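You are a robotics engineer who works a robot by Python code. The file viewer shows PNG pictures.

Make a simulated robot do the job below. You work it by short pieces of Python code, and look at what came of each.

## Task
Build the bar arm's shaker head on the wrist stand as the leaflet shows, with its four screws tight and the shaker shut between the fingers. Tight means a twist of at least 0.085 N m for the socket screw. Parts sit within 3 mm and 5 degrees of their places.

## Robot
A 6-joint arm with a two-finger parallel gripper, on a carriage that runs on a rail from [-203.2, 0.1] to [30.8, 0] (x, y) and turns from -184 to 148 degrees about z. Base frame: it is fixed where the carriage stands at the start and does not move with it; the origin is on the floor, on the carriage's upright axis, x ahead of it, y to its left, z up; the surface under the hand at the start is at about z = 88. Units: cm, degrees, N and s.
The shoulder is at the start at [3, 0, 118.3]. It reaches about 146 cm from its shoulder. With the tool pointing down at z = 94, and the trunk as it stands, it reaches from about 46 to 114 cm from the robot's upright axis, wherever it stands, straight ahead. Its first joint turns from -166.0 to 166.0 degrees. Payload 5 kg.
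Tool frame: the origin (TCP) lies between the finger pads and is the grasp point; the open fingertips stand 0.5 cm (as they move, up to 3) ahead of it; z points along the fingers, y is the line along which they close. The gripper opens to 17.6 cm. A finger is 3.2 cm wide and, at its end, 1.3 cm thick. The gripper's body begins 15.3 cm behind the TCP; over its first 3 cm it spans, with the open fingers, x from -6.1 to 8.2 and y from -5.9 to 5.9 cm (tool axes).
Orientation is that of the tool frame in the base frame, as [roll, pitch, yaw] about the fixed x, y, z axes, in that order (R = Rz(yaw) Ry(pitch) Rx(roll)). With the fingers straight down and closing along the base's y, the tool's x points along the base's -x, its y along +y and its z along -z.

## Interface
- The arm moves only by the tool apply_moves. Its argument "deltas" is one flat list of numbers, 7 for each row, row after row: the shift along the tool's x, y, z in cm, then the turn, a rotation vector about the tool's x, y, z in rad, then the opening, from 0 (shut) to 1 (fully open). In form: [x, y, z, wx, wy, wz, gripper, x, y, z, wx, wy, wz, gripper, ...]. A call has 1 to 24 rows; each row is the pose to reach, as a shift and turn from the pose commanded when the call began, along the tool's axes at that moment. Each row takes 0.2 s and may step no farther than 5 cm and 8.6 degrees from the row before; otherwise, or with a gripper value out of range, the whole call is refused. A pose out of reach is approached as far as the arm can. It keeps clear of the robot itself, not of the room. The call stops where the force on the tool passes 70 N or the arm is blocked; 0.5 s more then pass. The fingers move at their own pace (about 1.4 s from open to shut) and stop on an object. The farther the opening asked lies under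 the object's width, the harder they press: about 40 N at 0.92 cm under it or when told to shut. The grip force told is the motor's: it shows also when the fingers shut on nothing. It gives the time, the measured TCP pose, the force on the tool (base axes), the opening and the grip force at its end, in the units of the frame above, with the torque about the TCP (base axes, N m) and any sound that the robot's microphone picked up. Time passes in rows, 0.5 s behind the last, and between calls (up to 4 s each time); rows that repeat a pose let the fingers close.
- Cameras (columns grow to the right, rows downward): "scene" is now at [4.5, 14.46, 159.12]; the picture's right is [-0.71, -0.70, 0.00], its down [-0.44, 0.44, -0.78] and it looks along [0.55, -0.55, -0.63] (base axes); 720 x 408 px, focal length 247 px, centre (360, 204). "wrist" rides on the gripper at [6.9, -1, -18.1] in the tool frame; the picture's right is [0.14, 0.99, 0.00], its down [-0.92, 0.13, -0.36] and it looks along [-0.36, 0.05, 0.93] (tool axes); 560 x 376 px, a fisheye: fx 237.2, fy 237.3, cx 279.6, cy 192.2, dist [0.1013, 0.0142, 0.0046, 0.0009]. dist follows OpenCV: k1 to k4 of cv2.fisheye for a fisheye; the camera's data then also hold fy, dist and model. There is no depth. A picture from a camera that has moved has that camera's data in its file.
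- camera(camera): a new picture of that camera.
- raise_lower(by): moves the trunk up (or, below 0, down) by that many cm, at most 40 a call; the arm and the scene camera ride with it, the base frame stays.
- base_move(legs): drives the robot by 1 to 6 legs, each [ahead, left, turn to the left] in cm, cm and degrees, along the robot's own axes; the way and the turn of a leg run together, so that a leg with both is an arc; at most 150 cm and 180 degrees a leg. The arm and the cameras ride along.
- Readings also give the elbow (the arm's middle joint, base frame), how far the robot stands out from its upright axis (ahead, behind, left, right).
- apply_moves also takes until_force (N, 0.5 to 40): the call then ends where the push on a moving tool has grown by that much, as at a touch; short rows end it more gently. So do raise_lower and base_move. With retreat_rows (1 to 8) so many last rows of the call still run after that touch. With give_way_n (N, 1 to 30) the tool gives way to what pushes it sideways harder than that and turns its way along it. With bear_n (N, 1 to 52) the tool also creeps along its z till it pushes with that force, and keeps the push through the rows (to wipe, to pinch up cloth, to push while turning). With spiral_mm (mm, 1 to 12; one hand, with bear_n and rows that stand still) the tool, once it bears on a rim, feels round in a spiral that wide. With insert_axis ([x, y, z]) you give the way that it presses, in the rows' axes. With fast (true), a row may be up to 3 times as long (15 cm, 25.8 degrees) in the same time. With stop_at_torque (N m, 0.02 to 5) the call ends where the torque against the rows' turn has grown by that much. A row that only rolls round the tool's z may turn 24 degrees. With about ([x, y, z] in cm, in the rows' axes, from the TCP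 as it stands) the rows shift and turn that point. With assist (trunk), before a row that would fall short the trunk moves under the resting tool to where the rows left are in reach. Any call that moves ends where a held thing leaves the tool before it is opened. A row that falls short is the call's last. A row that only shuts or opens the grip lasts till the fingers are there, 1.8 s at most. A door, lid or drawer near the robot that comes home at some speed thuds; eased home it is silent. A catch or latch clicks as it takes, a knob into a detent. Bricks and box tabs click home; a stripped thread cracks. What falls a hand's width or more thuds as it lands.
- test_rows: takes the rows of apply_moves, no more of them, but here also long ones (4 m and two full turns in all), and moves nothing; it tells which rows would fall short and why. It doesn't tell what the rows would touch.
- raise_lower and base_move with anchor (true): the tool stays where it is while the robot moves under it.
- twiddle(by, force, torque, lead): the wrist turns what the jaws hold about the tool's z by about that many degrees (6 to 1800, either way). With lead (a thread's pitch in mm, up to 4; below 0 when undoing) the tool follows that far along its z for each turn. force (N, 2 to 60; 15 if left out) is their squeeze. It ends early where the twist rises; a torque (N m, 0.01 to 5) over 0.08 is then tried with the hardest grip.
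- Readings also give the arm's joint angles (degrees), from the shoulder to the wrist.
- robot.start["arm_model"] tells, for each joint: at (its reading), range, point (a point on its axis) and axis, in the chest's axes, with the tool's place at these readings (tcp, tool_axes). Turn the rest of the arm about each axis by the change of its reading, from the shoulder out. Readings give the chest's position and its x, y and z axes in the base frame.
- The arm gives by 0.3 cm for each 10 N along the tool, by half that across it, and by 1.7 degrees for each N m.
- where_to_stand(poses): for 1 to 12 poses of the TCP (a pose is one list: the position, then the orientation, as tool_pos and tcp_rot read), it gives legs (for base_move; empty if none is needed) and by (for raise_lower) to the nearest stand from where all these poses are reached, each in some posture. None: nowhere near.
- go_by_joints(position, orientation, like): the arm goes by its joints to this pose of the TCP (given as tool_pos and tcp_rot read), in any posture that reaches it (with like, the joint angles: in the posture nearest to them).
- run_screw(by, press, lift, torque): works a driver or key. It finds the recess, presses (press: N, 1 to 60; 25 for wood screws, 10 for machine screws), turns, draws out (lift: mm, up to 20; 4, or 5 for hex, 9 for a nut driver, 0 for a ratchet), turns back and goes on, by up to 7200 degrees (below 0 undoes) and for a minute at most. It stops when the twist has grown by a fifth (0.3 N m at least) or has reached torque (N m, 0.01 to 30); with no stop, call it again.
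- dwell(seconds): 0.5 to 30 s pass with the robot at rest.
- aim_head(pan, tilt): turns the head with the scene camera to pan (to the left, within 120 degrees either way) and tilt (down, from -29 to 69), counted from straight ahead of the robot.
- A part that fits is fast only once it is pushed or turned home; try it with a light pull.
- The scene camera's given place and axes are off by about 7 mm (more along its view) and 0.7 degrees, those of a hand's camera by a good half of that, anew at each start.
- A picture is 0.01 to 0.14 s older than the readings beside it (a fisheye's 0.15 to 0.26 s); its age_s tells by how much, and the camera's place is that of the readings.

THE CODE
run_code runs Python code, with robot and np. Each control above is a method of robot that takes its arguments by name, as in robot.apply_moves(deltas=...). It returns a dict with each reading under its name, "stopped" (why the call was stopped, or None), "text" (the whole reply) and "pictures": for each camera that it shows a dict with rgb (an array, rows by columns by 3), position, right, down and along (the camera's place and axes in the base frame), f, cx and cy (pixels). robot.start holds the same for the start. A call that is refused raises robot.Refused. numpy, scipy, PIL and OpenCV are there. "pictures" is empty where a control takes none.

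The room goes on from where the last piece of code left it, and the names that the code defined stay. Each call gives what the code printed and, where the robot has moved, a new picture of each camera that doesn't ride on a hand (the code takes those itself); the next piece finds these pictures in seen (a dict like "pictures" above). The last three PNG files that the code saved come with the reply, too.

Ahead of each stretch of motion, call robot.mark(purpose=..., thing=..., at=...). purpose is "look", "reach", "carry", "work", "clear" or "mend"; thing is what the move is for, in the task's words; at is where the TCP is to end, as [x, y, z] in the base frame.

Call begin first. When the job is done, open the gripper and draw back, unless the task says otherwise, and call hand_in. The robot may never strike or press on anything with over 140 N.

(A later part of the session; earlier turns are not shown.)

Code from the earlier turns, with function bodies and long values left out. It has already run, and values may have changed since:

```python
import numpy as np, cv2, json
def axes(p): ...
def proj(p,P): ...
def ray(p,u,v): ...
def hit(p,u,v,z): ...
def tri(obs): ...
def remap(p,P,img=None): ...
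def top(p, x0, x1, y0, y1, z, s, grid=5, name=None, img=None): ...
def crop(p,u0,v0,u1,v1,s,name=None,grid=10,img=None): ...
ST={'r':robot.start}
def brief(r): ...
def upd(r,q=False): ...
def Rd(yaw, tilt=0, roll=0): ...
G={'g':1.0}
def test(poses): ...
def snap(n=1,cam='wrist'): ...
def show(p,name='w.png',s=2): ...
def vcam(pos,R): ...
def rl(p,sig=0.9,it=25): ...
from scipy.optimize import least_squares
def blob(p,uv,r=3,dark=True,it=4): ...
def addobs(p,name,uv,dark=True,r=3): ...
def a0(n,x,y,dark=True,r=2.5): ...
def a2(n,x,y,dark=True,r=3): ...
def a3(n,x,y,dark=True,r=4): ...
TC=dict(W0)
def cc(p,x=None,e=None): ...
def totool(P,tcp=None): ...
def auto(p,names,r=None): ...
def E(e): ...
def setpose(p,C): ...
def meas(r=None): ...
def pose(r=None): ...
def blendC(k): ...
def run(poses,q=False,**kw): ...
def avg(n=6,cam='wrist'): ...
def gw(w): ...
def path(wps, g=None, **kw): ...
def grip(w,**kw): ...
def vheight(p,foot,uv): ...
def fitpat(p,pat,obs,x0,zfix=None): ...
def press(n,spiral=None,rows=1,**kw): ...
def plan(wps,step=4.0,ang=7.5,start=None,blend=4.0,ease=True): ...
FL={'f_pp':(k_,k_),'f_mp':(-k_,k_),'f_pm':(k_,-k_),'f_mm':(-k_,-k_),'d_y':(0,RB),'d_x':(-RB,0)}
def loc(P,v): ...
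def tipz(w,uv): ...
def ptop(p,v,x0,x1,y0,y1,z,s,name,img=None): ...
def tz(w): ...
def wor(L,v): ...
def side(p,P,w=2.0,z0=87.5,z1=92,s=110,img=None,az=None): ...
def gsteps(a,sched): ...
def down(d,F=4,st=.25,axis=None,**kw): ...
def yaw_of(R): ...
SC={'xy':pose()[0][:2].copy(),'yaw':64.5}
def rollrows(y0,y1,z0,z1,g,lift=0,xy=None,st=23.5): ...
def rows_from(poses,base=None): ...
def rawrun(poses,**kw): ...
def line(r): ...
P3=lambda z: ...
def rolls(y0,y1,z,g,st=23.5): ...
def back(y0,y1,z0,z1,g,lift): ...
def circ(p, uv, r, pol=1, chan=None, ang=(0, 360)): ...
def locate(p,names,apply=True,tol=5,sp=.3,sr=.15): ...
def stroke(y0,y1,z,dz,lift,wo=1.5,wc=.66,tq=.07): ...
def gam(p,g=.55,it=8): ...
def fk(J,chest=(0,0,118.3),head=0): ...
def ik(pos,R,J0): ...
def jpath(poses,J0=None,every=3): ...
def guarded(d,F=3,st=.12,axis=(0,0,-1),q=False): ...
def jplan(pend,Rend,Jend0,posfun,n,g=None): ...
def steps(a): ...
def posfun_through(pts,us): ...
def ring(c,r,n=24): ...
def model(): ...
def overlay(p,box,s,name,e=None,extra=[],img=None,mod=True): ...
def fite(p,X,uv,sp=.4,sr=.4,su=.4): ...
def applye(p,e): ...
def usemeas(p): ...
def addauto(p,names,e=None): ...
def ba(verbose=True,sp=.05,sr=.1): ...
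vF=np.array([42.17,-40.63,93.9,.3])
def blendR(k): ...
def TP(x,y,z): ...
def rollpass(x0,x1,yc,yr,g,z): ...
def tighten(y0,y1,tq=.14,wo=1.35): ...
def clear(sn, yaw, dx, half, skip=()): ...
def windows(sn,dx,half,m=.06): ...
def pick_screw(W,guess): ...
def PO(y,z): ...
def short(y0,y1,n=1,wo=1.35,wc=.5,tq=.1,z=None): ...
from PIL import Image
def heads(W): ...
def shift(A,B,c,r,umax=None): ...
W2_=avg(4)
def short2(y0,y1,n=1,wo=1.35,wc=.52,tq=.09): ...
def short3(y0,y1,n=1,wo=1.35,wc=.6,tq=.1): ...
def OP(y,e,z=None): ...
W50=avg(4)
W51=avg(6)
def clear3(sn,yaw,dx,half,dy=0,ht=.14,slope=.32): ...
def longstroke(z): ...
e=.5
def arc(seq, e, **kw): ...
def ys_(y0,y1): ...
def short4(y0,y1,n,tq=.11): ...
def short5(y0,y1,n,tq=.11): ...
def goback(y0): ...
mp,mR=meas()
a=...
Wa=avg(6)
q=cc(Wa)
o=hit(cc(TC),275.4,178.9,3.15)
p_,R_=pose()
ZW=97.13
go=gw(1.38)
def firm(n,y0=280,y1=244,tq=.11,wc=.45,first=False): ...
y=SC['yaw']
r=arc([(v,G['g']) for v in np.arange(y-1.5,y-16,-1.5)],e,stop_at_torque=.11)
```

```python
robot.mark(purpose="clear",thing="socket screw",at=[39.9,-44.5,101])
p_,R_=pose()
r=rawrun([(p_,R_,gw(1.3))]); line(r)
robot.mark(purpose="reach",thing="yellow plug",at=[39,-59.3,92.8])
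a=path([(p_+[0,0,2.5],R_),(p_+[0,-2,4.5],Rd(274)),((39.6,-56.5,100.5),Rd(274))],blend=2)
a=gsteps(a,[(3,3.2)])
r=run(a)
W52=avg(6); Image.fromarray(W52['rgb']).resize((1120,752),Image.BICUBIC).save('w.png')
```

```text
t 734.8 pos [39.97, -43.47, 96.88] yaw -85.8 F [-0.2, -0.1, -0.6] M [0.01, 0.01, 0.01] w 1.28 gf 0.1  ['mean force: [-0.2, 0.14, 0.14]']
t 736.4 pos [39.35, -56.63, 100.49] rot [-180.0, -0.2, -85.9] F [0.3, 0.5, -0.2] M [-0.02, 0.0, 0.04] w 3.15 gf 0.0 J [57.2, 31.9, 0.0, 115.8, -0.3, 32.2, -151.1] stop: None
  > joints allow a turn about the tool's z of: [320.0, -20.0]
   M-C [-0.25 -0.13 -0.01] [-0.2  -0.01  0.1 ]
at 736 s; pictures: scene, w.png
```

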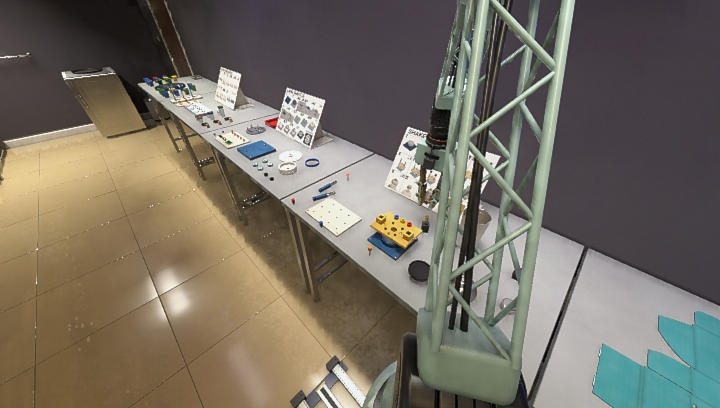

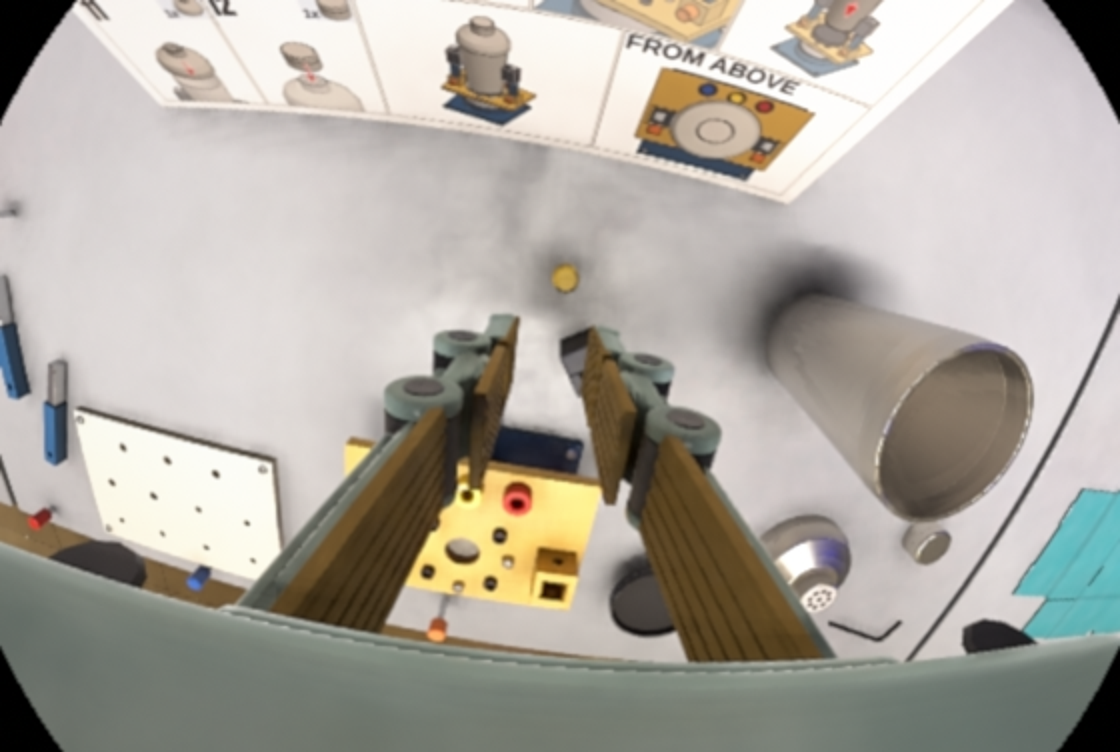

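```python
def blobc(p,uv,r,col):
    I=p['f32'] if 'f32' in p else p['rgb'].astype(float); c=np.array(uv,float)
    for _ in range(3):
        u0,v0=int(round(c[0])),int(round(c[1])); Q=I[v0-r:v0+r+1,u0-r:u0+r+1]; w=np.clip(Q@np.array(col,float),0,None); w=np.clip(w/np.percentile(w,92),0,1); w=np.clip(w-.15,0,1)
        X,Y=np.meshgrid(np.arange(u0-r,u0+r+1),np.arange(v0-r,v0+r+1)); c=np.array([(w*X).sum(),(w*Y).sum()])/w.sum()
    return c
print(blobc(W52,(282.5,139),11,(.5,.5,-1)))
ims=[]
ims.append(side(W50,(87,-26,0),2,87.5,92.5,70,img=gam(W50,.7)))
ims.append(side(W51,(67.7,-25.7,0),2,87.5,92.5,70,img=gam(W51,.7)))
ims.append(side(W2_,(39,-59.3,0),2,87.5,92.5,70,img=gam(W2_,.7)))
ims.append(side(W50,(43.6,-30.2,0),2,87.5,94.5,50,img=gam(W50,.7)))
Image.fromarray(np.hstack(ims)).save('c.png')
a=[np.array(crop(W52,262,120,322,205,7,None,img=gam(W52))),np.array(crop(W51,325,22,385,107,7,None,img=gam(W51))),np.array(crop(W2_,120,5,210,65,7,None,img=gam(W2_)))]
a[2]=np.vstack([a[2],np.zeros((a[0].shape[0]-a[2].shape[0],a[2].shape[1],3),np.uint8)])
Image.fromarray(np.hstack(a)).save('c2.png')
```

```text
[282.09006684 138.41788318]
elev 59
elev 40
elev 56
elev 32
at 736 s; pictures: c.png, c2.png
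```

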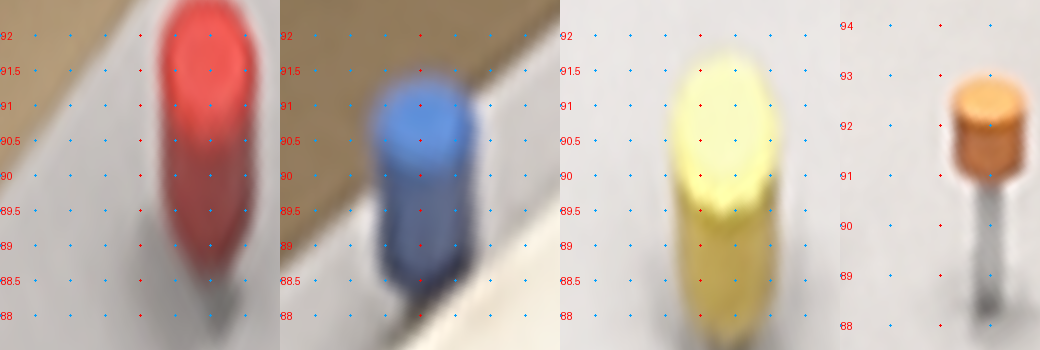

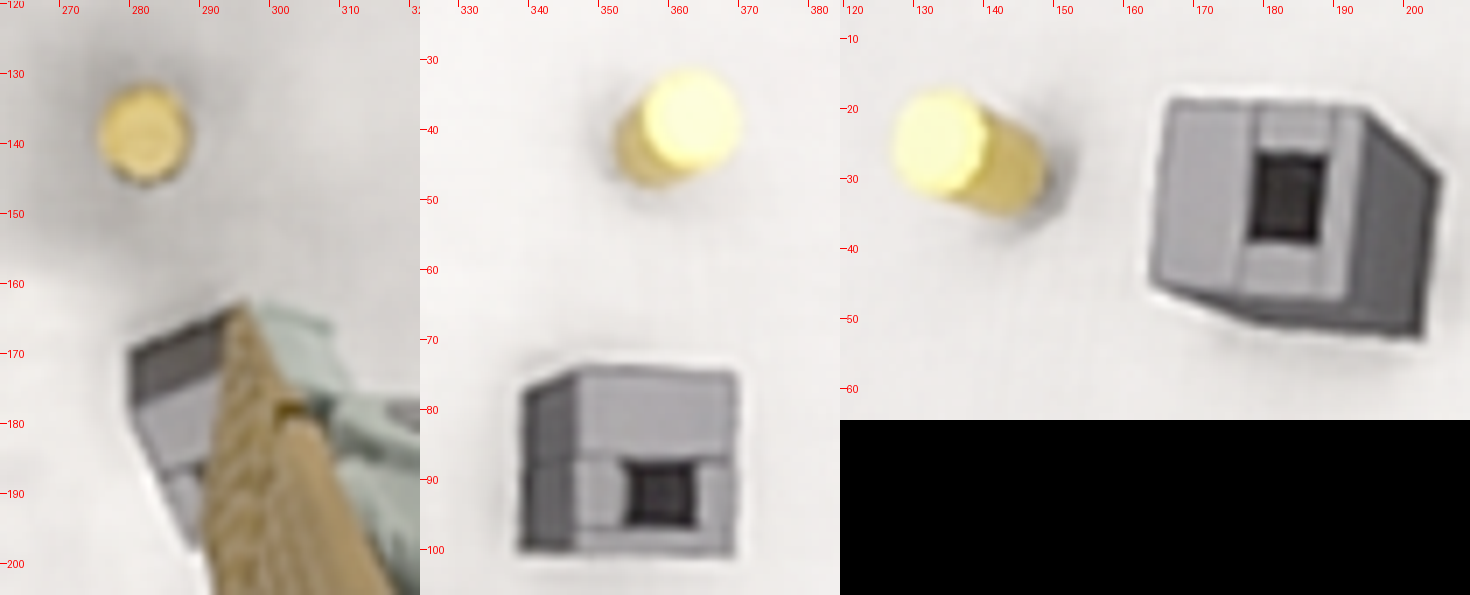

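```python
def fixcam(p,pts,sp=.4,sr=.25,q=False):
    X=np.array([a for a,_ in pts],float); uv=np.array([b for _,b in pts],float)
    s=least_squares(lambda e_:np.r_[((proj(cc(p,None,e_),X)-uv)/.3).ravel(),e_[:2]/sp,e_[2]/.15,e_[3:]/sr],np.zeros(6),loss='soft_l1')
    if not q: print('fix',np.round(s.x,2),'res',np.round(s.fun[:2*len(X)]*.3,1))
    p['e']=s.x; return cc(p,None,s.x)
SK={'blue':(3,-5.52,1.05),'yel':(0,-5.52,1.05),'red':(-3,-5.52,1.05)}
def platefix(p,names,off=(.3,.08,0),**kw):
    q=cc(p); pts=[]
    for n in names:
        if n in SK: X=wor(SK[n],vF); r_=.88
        else: X=wor((*FL[n],.3),vF); r_=.47
        d=np.linalg.norm(X-q['position']); b=circ(p,proj(q,X+off),r_*237/d,0 if n in SK else 1)[0]; pts.append((X,b))
    return fixcam(p,pts,**kw)
q51=platefix(W51,['blue','red','f_pm','f_pp']); q2=platefix(W2_,['blue','red','f_pm'],off=(.1,0,0))
crop(W52,195,205,315,325,8,'c.png',img=gam(W52))
q52=platefix(W52,['f_mm','f_mp','f_pp'])
X,res=tri([(q52,282.1,138.6),(q51,363.2,38.7),(q2,133.5,24.6)]); print('yellow top',X,res, 'C-frame',hit(cc(W52),282.1,138.6,X[2]))
# pad corners (top face)
for a,b in [((347.3,73.8),(166.6,18.6)),((369.6,74.8),(163.8,44.8)),((369.3,101),(191.3,47.2)),((346.8,100.4),(194.2,19.8))]:
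    for bb in [(166.6,18.6),(163.8,44.8),(191.3,47.2),(194.2,19.8)]:
        X,res=tri([(q51,*a),(q2,*bb)])
        if np.abs(res).max()<2 and 90<X[2]<93: print(a,bb,np.round(X,2),res)
```

```text
fix [-0.24 -0.04 -0.05 -0.12  0.04 -0.09] res [-0.3  0.1  0.1  0.5 -0.1 -0.4  0.2 -0.2]
fix [ 0.08  0.09  0.19 -0.09 -0.02  0.15] res [-1.7  0.3  0.  -0.   1.1 -0.2]
fix [-0.25 -0.1  -0.05 -0.05 -0.02  0.16] res [-0.2 -0.   0.2 -0.1  0.1  0.1]
yellow top [ 38.95018973 -59.19252787  90.80710746] [array([1.3, 0.3]), array([ 0.9, -1.1]), array([0.2, 2.3])] C-frame [ 39.35117427 -59.08184215  90.80710746]
(347.3, 73.8) (163.8, 44.8) [ 38.27 -54.74  91.57] [array([ 1.2, -0.4]), array([0.3, 1.3])]
(369.6, 74.8) (166.6, 18.6) [ 36.21 -56.15  91.61] [array([ 1.3, -0.4]), array([0.4, 1.6])]
(369.3, 101) (194.2, 19.8) [ 34.6  -53.85  91.68] [array([ 1.1, -0.3]), array([0.3, 1.4])]
(346.8, 100.4) (191.3, 47.2) [ 36.69 -52.41  91.54] [array([ 0.9, -0.3]), array([0.2, 1. ])]
at 736 s; pictures: c.png
```

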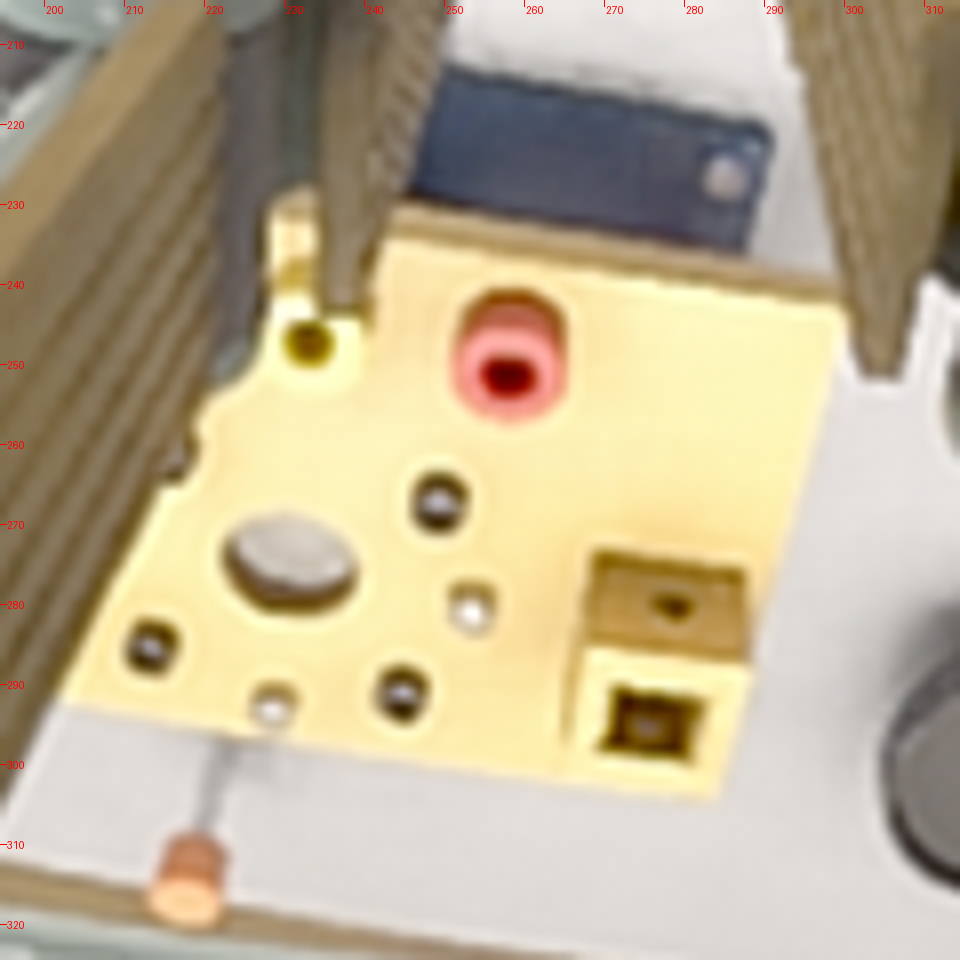

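```python
Rp=Rd(274); tp=np.array([39.35,-59.06,92.65])
r=run(path([(tp+[0,0,3],Rp),(tp,Rp)],blend=2))
W=avg(4); crop(W,235,140,315,220,9,'c.png',img=gam(W))
for z in (1.2,1.5,1.8,3.5,4.5): print(z,proj(cc(TC),np.array([0,-.03,z])))
```

```text
t 737.6 pos [38.99, -59.11, 92.5] rot [179.9, -0.3, -85.9] F [0.6, -0.2, 0.1] M [0.04, 0.0, 0.02] w 3.15 gf 0.1 J [58.5, 38.9, 0.0, 114.9, -0.5, 26.0, -152.2] stop: None
  > joints allow a turn about the tool's z of: [320.0, -20.0]
   M-C [-0.36 -0.05 -0.15] [-0.31  0.08  0.1 ]
1.2 [274.53211774 182.71127749]
1.5 [274.5667533  181.56605277]
1.8 [274.60050755 180.45181061]
3.5 [274.77660322 174.66795207]
4.5 [274.86947744 171.6369094 ]
at 738 s; pictures: scene, c.png
```

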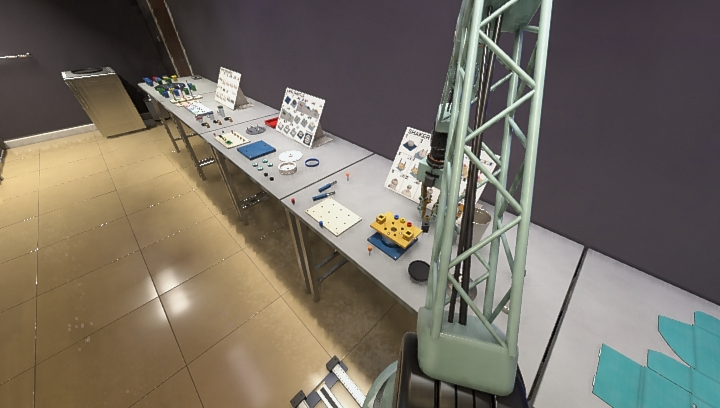

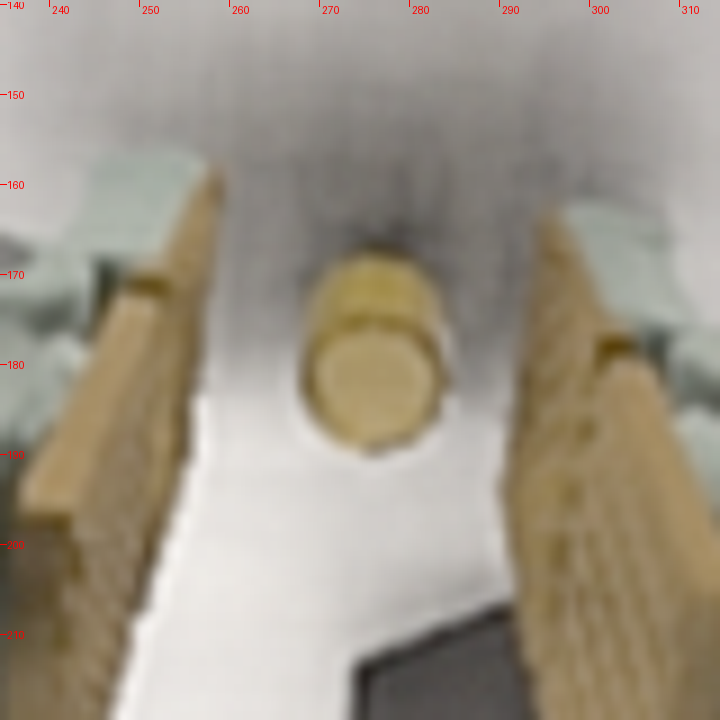

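```python
tp=tp+Rp@[0,.11,0]
r=rawrun([(tp,Rp,gw(2.2)),(tp,Rp,gw(.75))]); line(r)
Wg=avg(3)
R180=Rd(180); Sy=wor(SK['yel'],vF)
robot.mark(purpose="carry",thing="yellow plug",at=[42.2,-46.15,98.4])
hv=np.r_[Sy[:2]+[.3+1.2,.05],101.0]
a=path([(tp+[0,0,4],Rp),((41,-54,101.5),Rd(235)),(hv+[0,-1.5,.6],Rd(186)),(hv,R180)],blend=3)
r=run(a)
W53=avg(6); Image.fromarray(W53['rgb']).resize((1120,752),Image.BICUBIC).save('w.png')
Image.fromarray(np.hstack([np.array(crop(w,245,115,305,205,9,None,img=gam(w))) for w in (Wg,W53)])).save('c.png')
```

```text
t 738.3 pos [38.94, -59.18, 92.45] yaw -85.9 F [0.7, 0.0, 0.3] M [0.02, 0.0, -0.04] w 1.53 gf 23.8  []
t 742.0 pos [43.44, -46.15, 100.84] rot [-179.8, 0.0, 179.8] F [-0.4, 0.5, -0.9] M [-0.03, 0.0, 0.02] w 1.53 gf 24.2 J [48.7, 28.4, 0.0, 123.0, -0.4, 28.6, -48.3] stop: None
  > joints allow a turn about the tool's z of: [220.0, -120.0]
   M-C [-0.26 -0.05 -0.16] [-0.2  0.  -0.2]
at 742 s; pictures: scene, w.png, c.png
```

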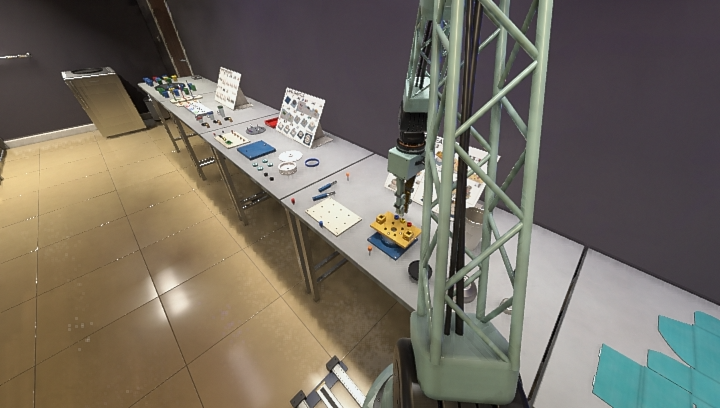

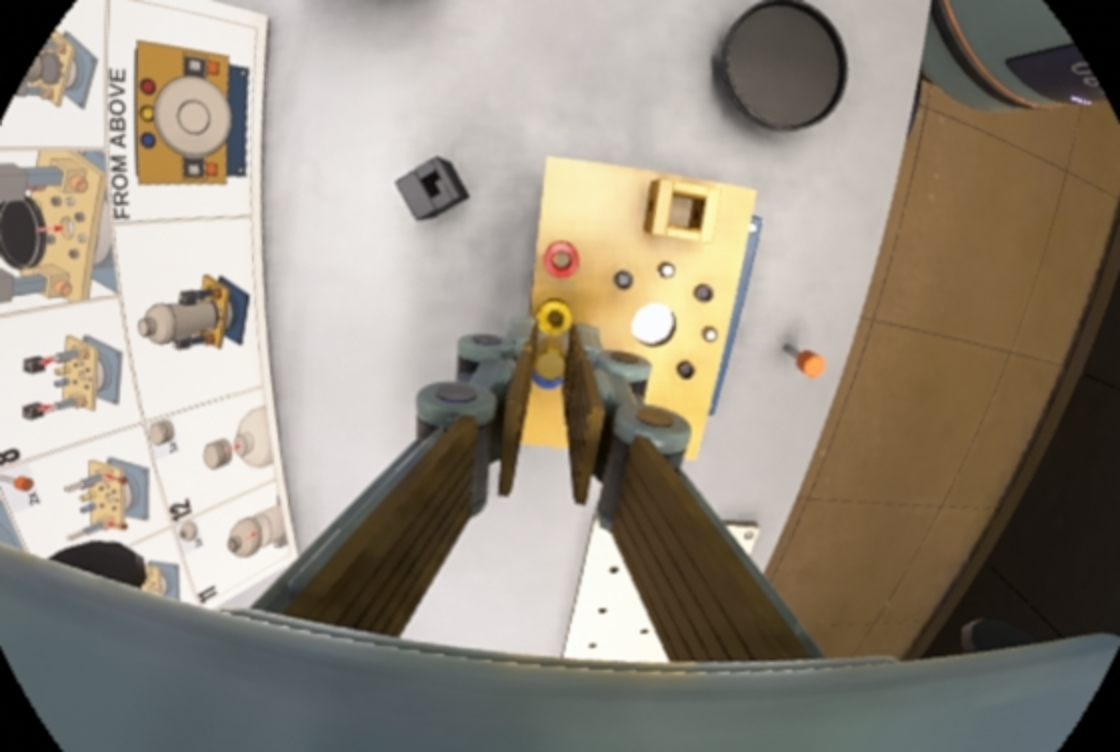

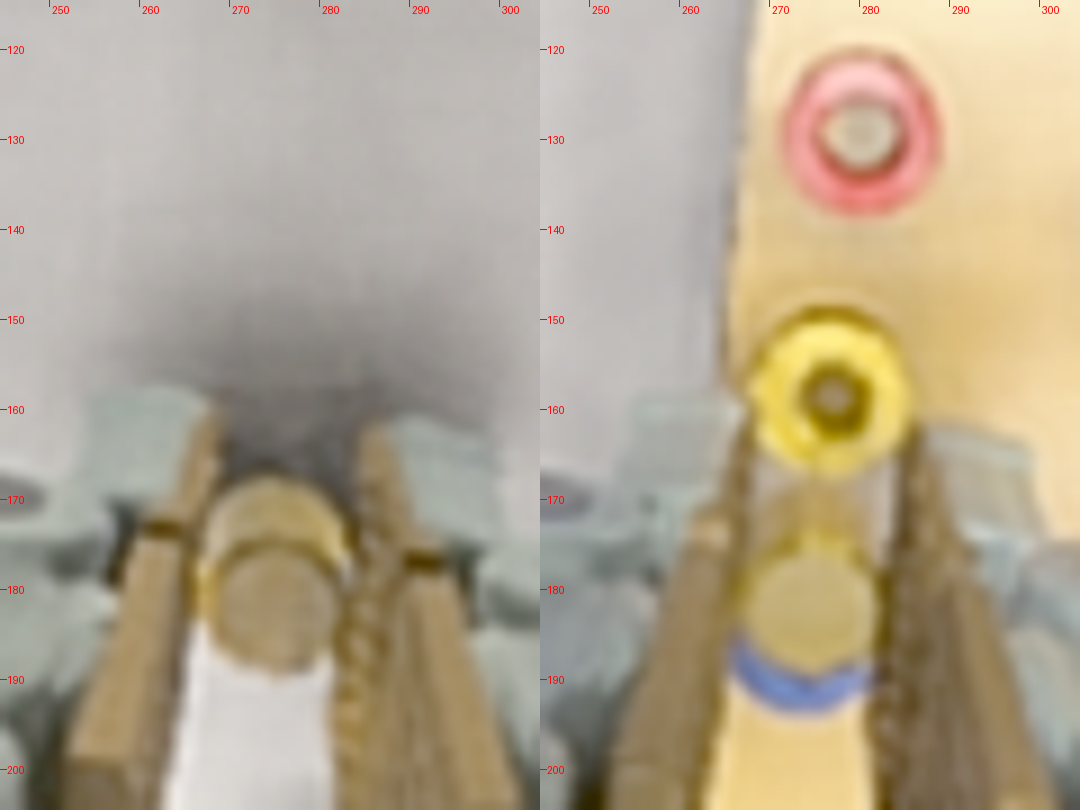

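```python
q=cc(W53)
for n,uv in (('yel',(277,158.8)),('red',(280.3,129.3))):
    b=circ(W53,uv,4.6,0); b2=circ(W53,uv,8.9,0); print(n,b,b2,hit(q,*b[0],95.1),hit(q,*b2[0],95.0),wor(SK[n],vF))
Hs=hit(q,277.0,158.9,95.1); o=hit(cc(TC),274.6,182.0,1.3); print(Hs,o)
t=Hs-R180@[o[0],o[1],0]; SC['xy']=t[:2]
r=run(path([(P3(100.3),R180),(P3(99.8),R180)],step=1.5,blend=.5))
r=guarded(1.8,F=4,st=.15)
W=avg(3); crop(W,245,115,305,205,9,'c.png',img=gam(W))
```

```text
yel (array([277.25252622, 158.94566342]), np.float64(4.1419398193811)) (array([276.55275748, 159.25143614]), np.float64(8.571499556070018)) [ 42.72754192 -46.02835582  95.1       ] [ 42.79346856 -46.09251507  95.        ] [ 42.19890252 -46.14992433  94.95      ]
red (array([280.06135121, 128.66794656]), np.float64(4.01942469050951)) (array([280.14141862, 129.20929143]), np.float64(9.410916481757159)) [ 39.61188834 -46.1681128   95.1       ] [ 39.67545012 -46.15004714  95.        ] [ 39.19894364 -46.16563222  94.95      ]
[ 42.72623444 -46.0547906   95.1       ] [ 0.03149993 -0.03414042  1.3       ]
t 742.9 pos [42.36, -45.96, 99.72] rot [-179.7, -0.1, 179.8] F [-0.4, 0.4, 1.5] M [0.01, 0.11, -0.01] w 1.47 gf 24.3 J [49.3, 29.0, 0.0, 124.2, -0.6, 26.8, -48.7] stop: None
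  > joints allow a turn about the tool's z of: [220.0, -120.0]
   M-C [-0.4   0.06 -0.08] [-0.3  0.1 -0.2]
t 743.9 pos [42.32, -45.96, 99.69] yaw 179.9 F [-0.7, -0.4, 1.4] M [-0.02, 0.02, 0.02] w 1.47 gf 24.4 stopped in row 2: the force on the tool changed by as much as was asked; the commanded pose now lies on the row's line, as far along as the tool got []
   C [ 42.76 -46.02  99.77]
at 744 s; pictures: scene, c.png
```

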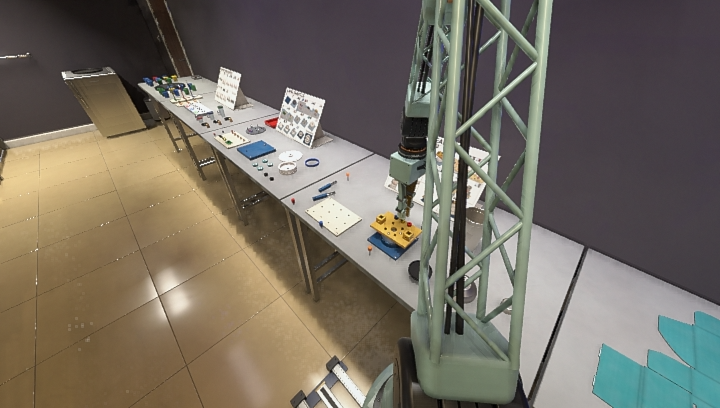

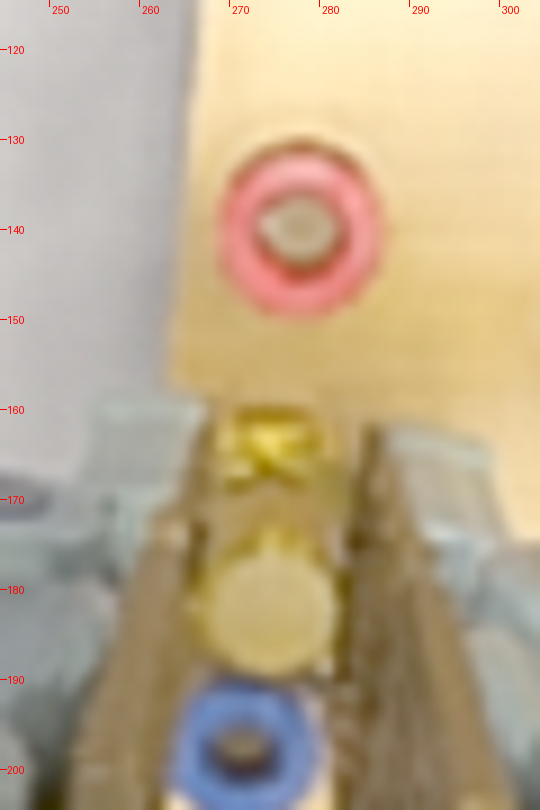

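```python
q=cc(W); zc=95.4
b1=circ(W,(278,140),4.8,0); b1o=circ(W,(278,140),9.4,0); b2=circ(W,(271.5,197.3),4.2,0)
print(b1,b1o,b2)
A=hit(q,*b1[0],zc); B=hit(q,*b2[0],zc); print(A,B,(A+B)/2,np.linalg.norm(A-B),'tcp',pose()[0], 'in tool',R180.T@((A+B)/2-pose()[0]))
print('plug top',circ(W,(274.4,182),7.6,0), hit(cc(TC),274.4,182.2,1.3))
crop(W,255,150,295,210,18,'c.png',img=gam(W,.8,15))
```

```text
(array([278.07133138, 140.45396289]), np.float64(5.5102078790163045)) (array([277.97344397, 138.99215526]), np.float64(9.158141917438467)) (array([271.52064476, 197.548832  ]), np.float64(4.60051638648849))
[ 39.62948082 -46.16337096  95.4       ] [ 45.49847079 -46.04178408  95.4       ] [ 42.56397581 -46.10257752  95.4       ] 5.870249279816056 tcp [ 42.75773438 -46.02065018  99.77      ] in tool [ 0.19375857 -0.08192734  4.37      ]
plug top (array([274.95868371, 182.51546821]), np.float64(7.002578795220166)) [ 0.01115751 -0.0488352   1.3       ]
at 744 s; pictures: c.png
```

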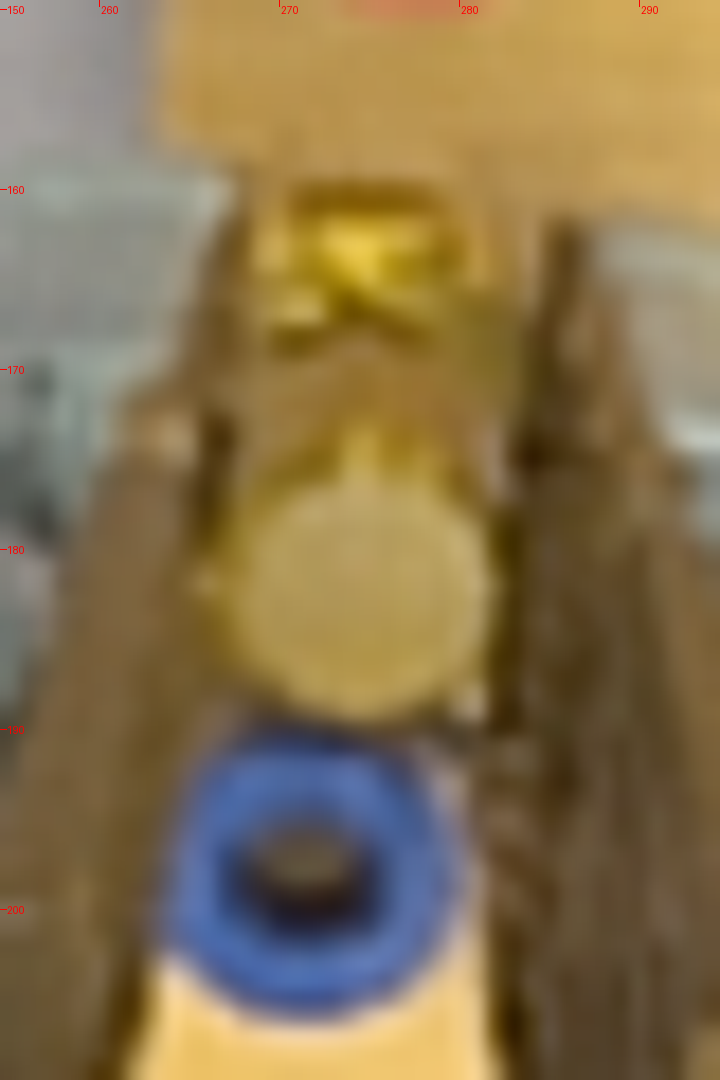

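```python
p_,R_=pose(); SC['xy']=(p_+R180@[.18,-.04,0])[:2]
r=rawrun([(P3(99.9),R180,G['g']),(P3(99.88),R180,G['g'])]); line(r)
r=guarded(1.7,F=8,st=.15)
W=avg(3); crop(W,245,115,305,205,9,'c.png',img=gam(W))
```

```text
t 744.5 pos [42.3, -46.04, 99.77] yaw 179.9 F [-0.6, -0.4, 0.3] M [0.0, -0.04, 0.03] w 1.47 gf 24.1  []
t 746.6 pos [42.26, -45.99, 99.25] yaw 179.9 F [0.3, -0.1, -0.9] M [-0.01, 0.01, -0.01] w 1.47 gf 23.7 stopped in row 8: the force on the tool changed by as much as was asked; the commanded pose now lies on the row's line, as far along as the tool got []
   C [ 42.58 -46.06  99.36]
at 747 s; pictures: scene, c.png
```

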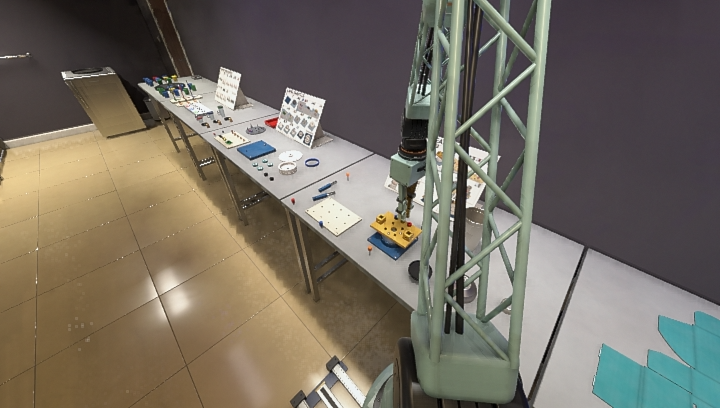

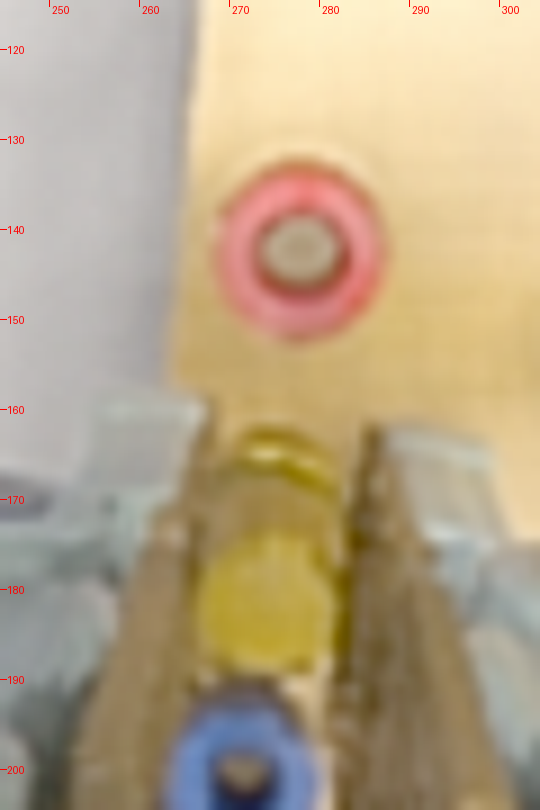

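```python
robot.mark(purpose="work",thing="yellow plug",at=[42.25,-46.1,98.7])
p_,R_=pose()
r=rawrun([(p_,R_,G['g'])]*5,bear_n=18); line(r); print(r['text'])
W=avg(3); crop(W,245,115,305,205,9,'c.png',img=gam(W))
```

```text
t 747.7 pos [42.17, -46.07, 98.71] yaw 179.9 F [-0.5, -0.6, 15.3] M [0.0, 0.03, -0.01] w 1.47 gf 23.9  ['mean force: [-0.75, 0.33, 10.43]', 'heard: snap']
time: 747.7
tool_pos: [42.17, -46.07, 98.71]
tcp_rot: [-179.7, 0.1, 179.9]
ft_force: [-0.5, -0.6, 15.3]
mean force: [-0.75, 0.33, 10.43]
moment: [0.0, 0.03, -0.01]
width: 1.47
gripper_force: 23.9
joint angles: [49.5, 29.8, 0.0, 124.7, -0.4, 25.4, -49.2]
elbow: [26.38, -27.63, 172.35]
joints allow a turn about the tool's z of: [220.0, -120.0]
trunk travel left (down, up): [-15.0, 20.0]
robot x, y, heading: [-0.06, -0.11, -0.1]
stands out: [53.8, 226.2, 35.4, 53.2]
chest position: [0.05, -0.02, 118.26]
chest axes: [[1.0, 0.0, 0.0003], [0.0, 1.0, -0.0003], [-0.0003, 0.0003, 1.0]]
head pan, tilt: [-45.2, 38.7]
heard: snap
at 748 s; pictures: scene, c.png
```

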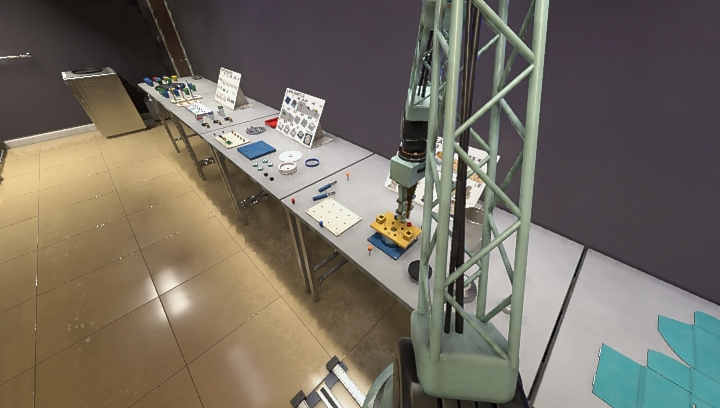

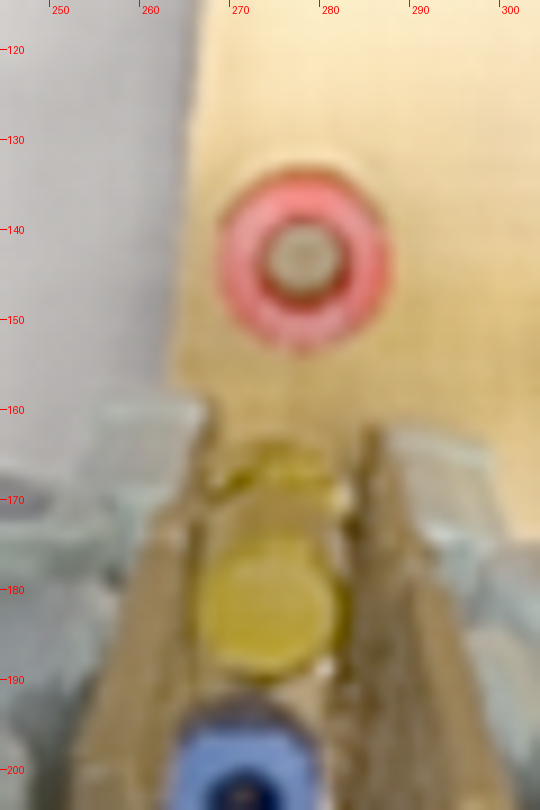

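```python
ST['C']=(P3(98.36),R180); g_=G['g']
r=rawrun([(P3(98.9),R180,g_),(P3(99.1),R180,g_),(P3(99.1),R180,g_)]); line(r)
```

```text
t 748.4 pos [42.18, -46.06, 98.72] yaw 179.9 F [-2.8, -3.0, -3.4] M [-0.15, 0.16, 0.0] w 1.47 gf 23.5  []
at 748 s; pictures: scene
```

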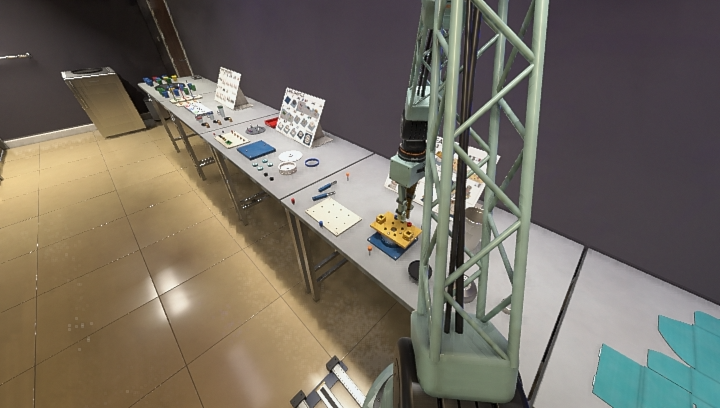

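```python
robot.mark(purpose="clear",thing="yellow plug",at=[42.5,-46,102])
p_,R_=pose(); r=rawrun([(p_,R_,gw(2.8))])
robot.mark(purpose="reach",thing="blue plug",at=[67.7,-25.7,92.5])
a=path([(p_+[0,0,3.5],R180),((55,-35,102),R180),((68.3,-25.9,98.5),R180),((68.4,-25.7,96.3),R180)],blend=3)
r=run(a)
W54=avg(6); Image.fromarray(W54['rgb']).resize((1120,752),Image.BICUBIC).save('w.png')
crop(W54,245,135,305,205,10,'c.png',img=gam(W54))
```

```text
t 752.5 pos [68.25, -25.58, 95.89] rot [-179.7, -0.3, 179.9] F [0.3, 0.0, 0.0] M [0.02, 0.0, -0.04] w 2.76 gf 0.0 J [21.3, 36.9, 0.0, 112.9, -0.8, 30.4, -20.4] stop: None
  > joints allow a turn about the tool's z of: [190.0, -150.0]
   M-C [-0.15  0.12 -0.41] [-0.3  0.3 -0.1]
at 753 s; pictures: scene, w.png, c.png
```

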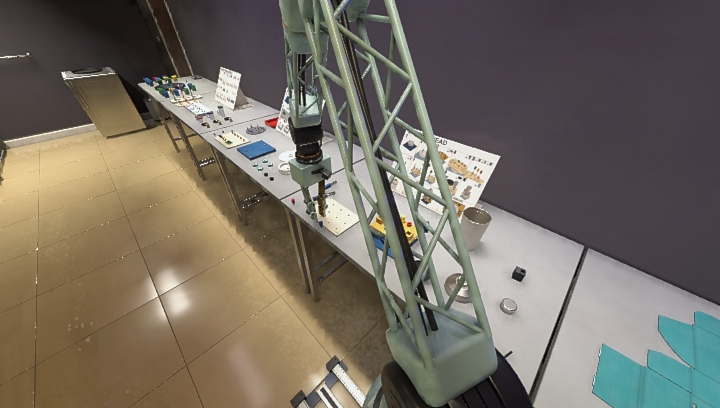

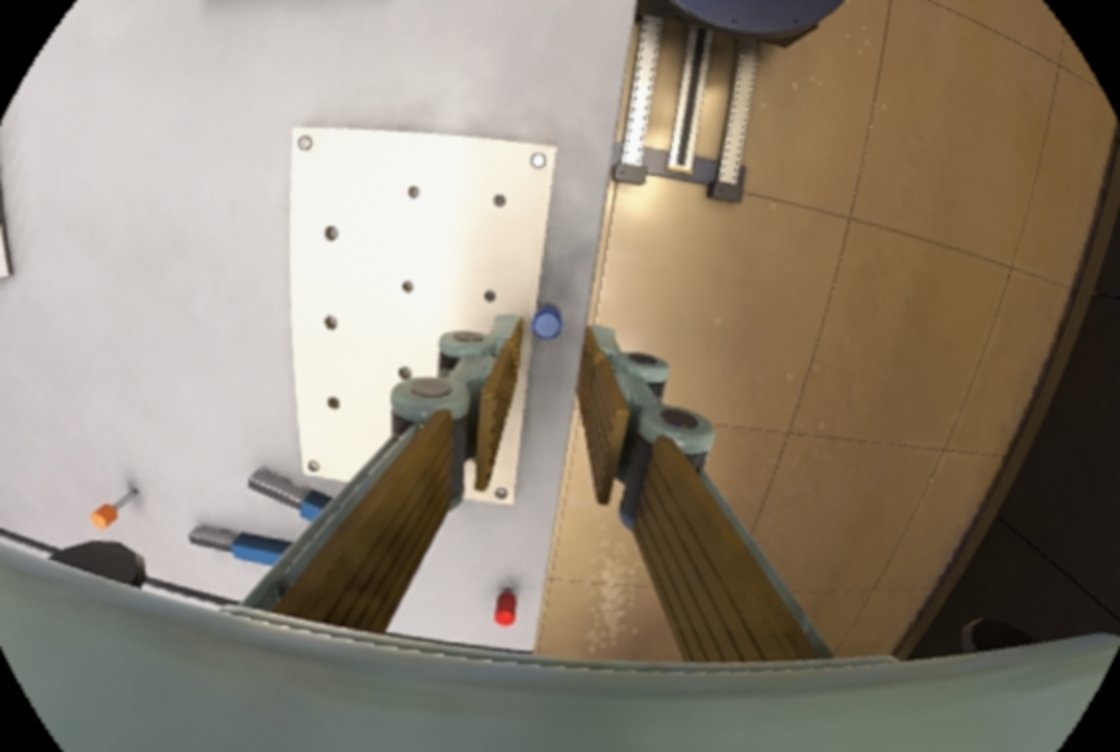

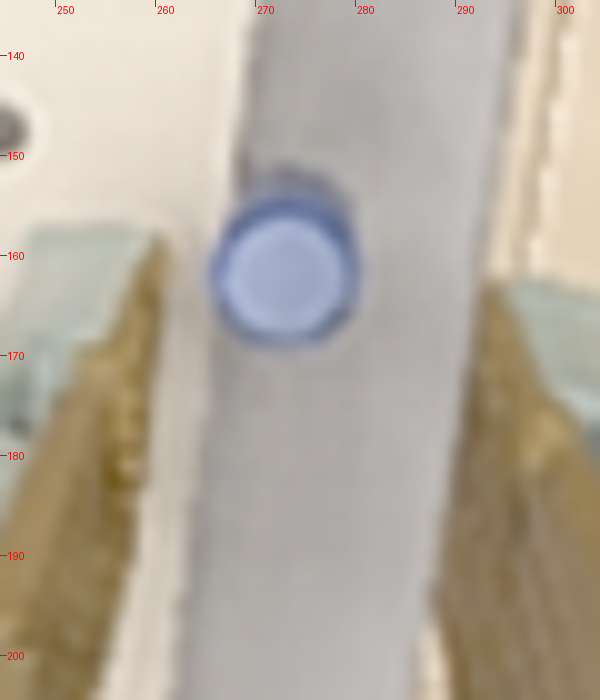

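```python
cp,cR=ST['C']; ST['C']=(cp+[-.15,.05,-.38],cR); setpose(W54,pose())
locate(W54,['h1','h2','h3','h4','h5'],sp=.3,sr=.2)
b=circ(W54,(273,162.3),6.6,0); X=hit(cc(W54),273.0,162.3,91.15); print(b,X,pose()[0],meas()[0])
tp=np.r_[X[:2],92.52]+R180@[0,.03,0]
r=run(path([(tp+[0,0,1.8],R180),(tp,R180)],step=2.5,blend=1))
W=avg(4); crop(W,245,150,305,205,10,'c.png',img=gam(W))
```

```text
locate ['h1', 'h2', 'h3', 'h4', 'h5'] [-0.11  0.09 -0.03  0.03  0.04 -0.06] res [-0.   0.1  0.1  0.  -0.1 -0.   0.  -0.2 -0.  -0. ]
(array([272.89856103, 162.12310357]), np.float64(5.764580609313881)) [ 67.27895473 -25.89057091  91.15      ] [ 68.14063091 -25.55775025  95.88697681] [ 68.25 -25.58  95.89]
t 753.7 pos [67.23, -26.07, 92.42] rot [-179.7, -0.3, 179.9] F [-0.7, -0.8, -0.3] M [0.03, 0.0, -0.02] w 2.76 gf 0.0 J [21.9, 39.2, 0.0, 114.4, -0.8, 26.6, -21.1] stop: None
  > joints allow a turn about the tool's z of: [190.0, -150.0]
   M-C [-0.05 -0.21 -0.1 ] [-0.3  0.3 -0.1]
at 754 s; pictures: scene, c.png
```

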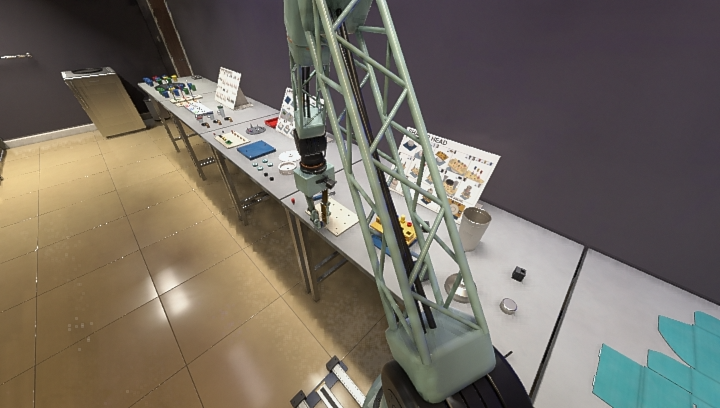

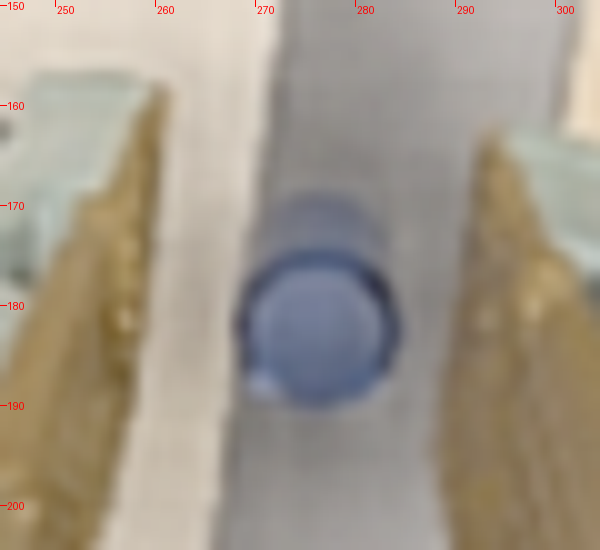

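```python
tp=tp+R180@[0,.13,0]
r=rawrun([(tp,R180,gw(2.2)),(tp,R180,gw(.75))]); line(r)
SK={'blue':(3,-5.52,1.4),'yel':(0,-5.52,1.4),'red':(-3,-5.52,1.4)}
Sb=wor(SK['blue'],vF)
robot.mark(purpose="carry",thing="blue plug",at=[45.2,-46.1,98.7])
hv=np.r_[Sb[:2]+[1.0,0],101.0]
a=path([(tp+[0,0,4],R180),((54,-39,102.8),R180),(hv+[.8,.6,1.3],R180),(hv,R180)],blend=3)
r=run(a)
W55=avg(6); crop(W55,245,115,325,205,9,'c.png',img=gam(W55,.7))
```

```text
t 754.4 pos [67.19, -25.92, 92.44] yaw 179.9 F [0.0, -0.1, 0.7] M [0.0, 0.0, -0.01] w 1.47 gf 24.8  []
t 757.2 pos [46.21, -46.27, 101.03] rot [-179.7, -0.3, 179.9] F [0.5, 1.1, 0.0] M [0.01, 0.05, 0.03] w 1.47 gf 24.8 J [46.7, 29.3, 0.0, 120.5, -0.9, 30.2, -45.8] stop: None
  > joints allow a turn about the tool's z of: [220.0, -120.0]
   M-C [ 0.01 -0.14  0.03] [-0.3  0.3 -0.1]
at 757 s; pictures: scene, c.png
```

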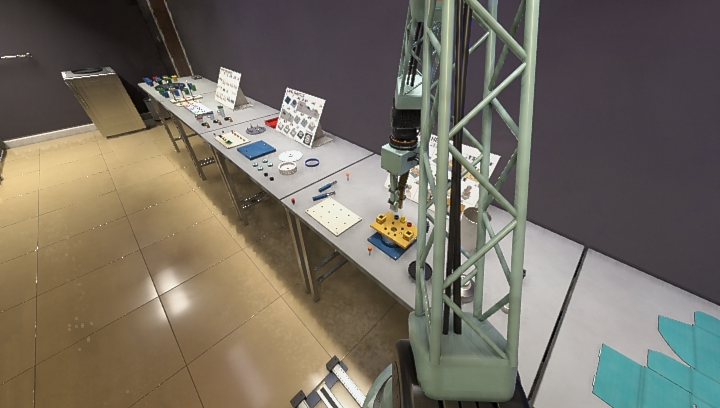

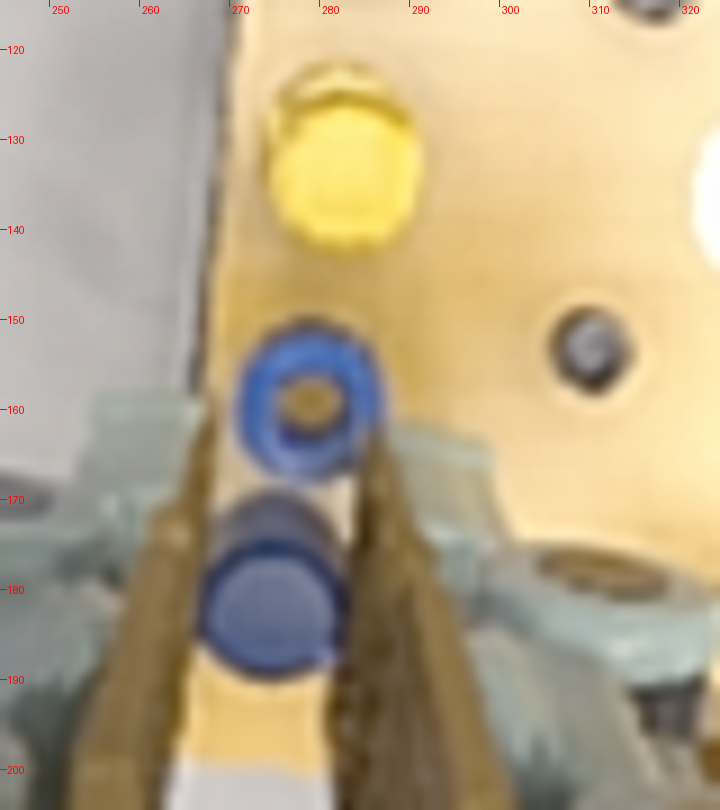

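```python
Hs=hit(cc(W55),279.0,160.0,95.3); o=hit(cc(TC),274.6,182.1,1.28); print(Hs,o,circ(W55,(279,160),4.3,0))
t=Hs-R180@[o[0],o[1],0]; SC['xy']=t[:2]
r=run(path([(P3(100.4),R180),(P3(99.95),R180)],step=1.5,blend=.5))
r=guarded(1.5,F=7,st=.15)
W=avg(3); crop(W,245,115,325,205,9,'c.png',img=gam(W,.7))
```

```text
[ 45.26540129 -45.87716259  95.3       ] [ 0.02940536 -0.03366653  1.28      ] (array([277.4553317 , 158.17875092]), np.float64(5.954475348597415))
t 758.0 pos [45.3, -46.01, 99.98] rot [-179.7, -0.3, 179.9] F [-0.4, -1.0, -0.8] M [-0.02, 0.02, -0.01] w 1.47 gf 24.7 J [47.1, 29.6, 0.0, 121.9, -0.9, 28.5, -46.2] stop: None
  > joints allow a turn about the tool's z of: [220.0, -120.0]
   M-C [ 0.01 -0.17  0.03] [-0.3  0.3 -0.1]
t 760.4 pos [45.23, -45.97, 99.08] yaw -179.9 F [-0.6, 0.2, -2.1] M [-0.06, 0.01, -0.02] w 1.47 gf 24.6 stopped in row 9: the force on the tool changed by as much as was asked; the commanded pose now lies on the row's line, as far along as the tool got []
   C [ 45.29 -45.84  99.05]
at 760 s; pictures: scene, c.png
```

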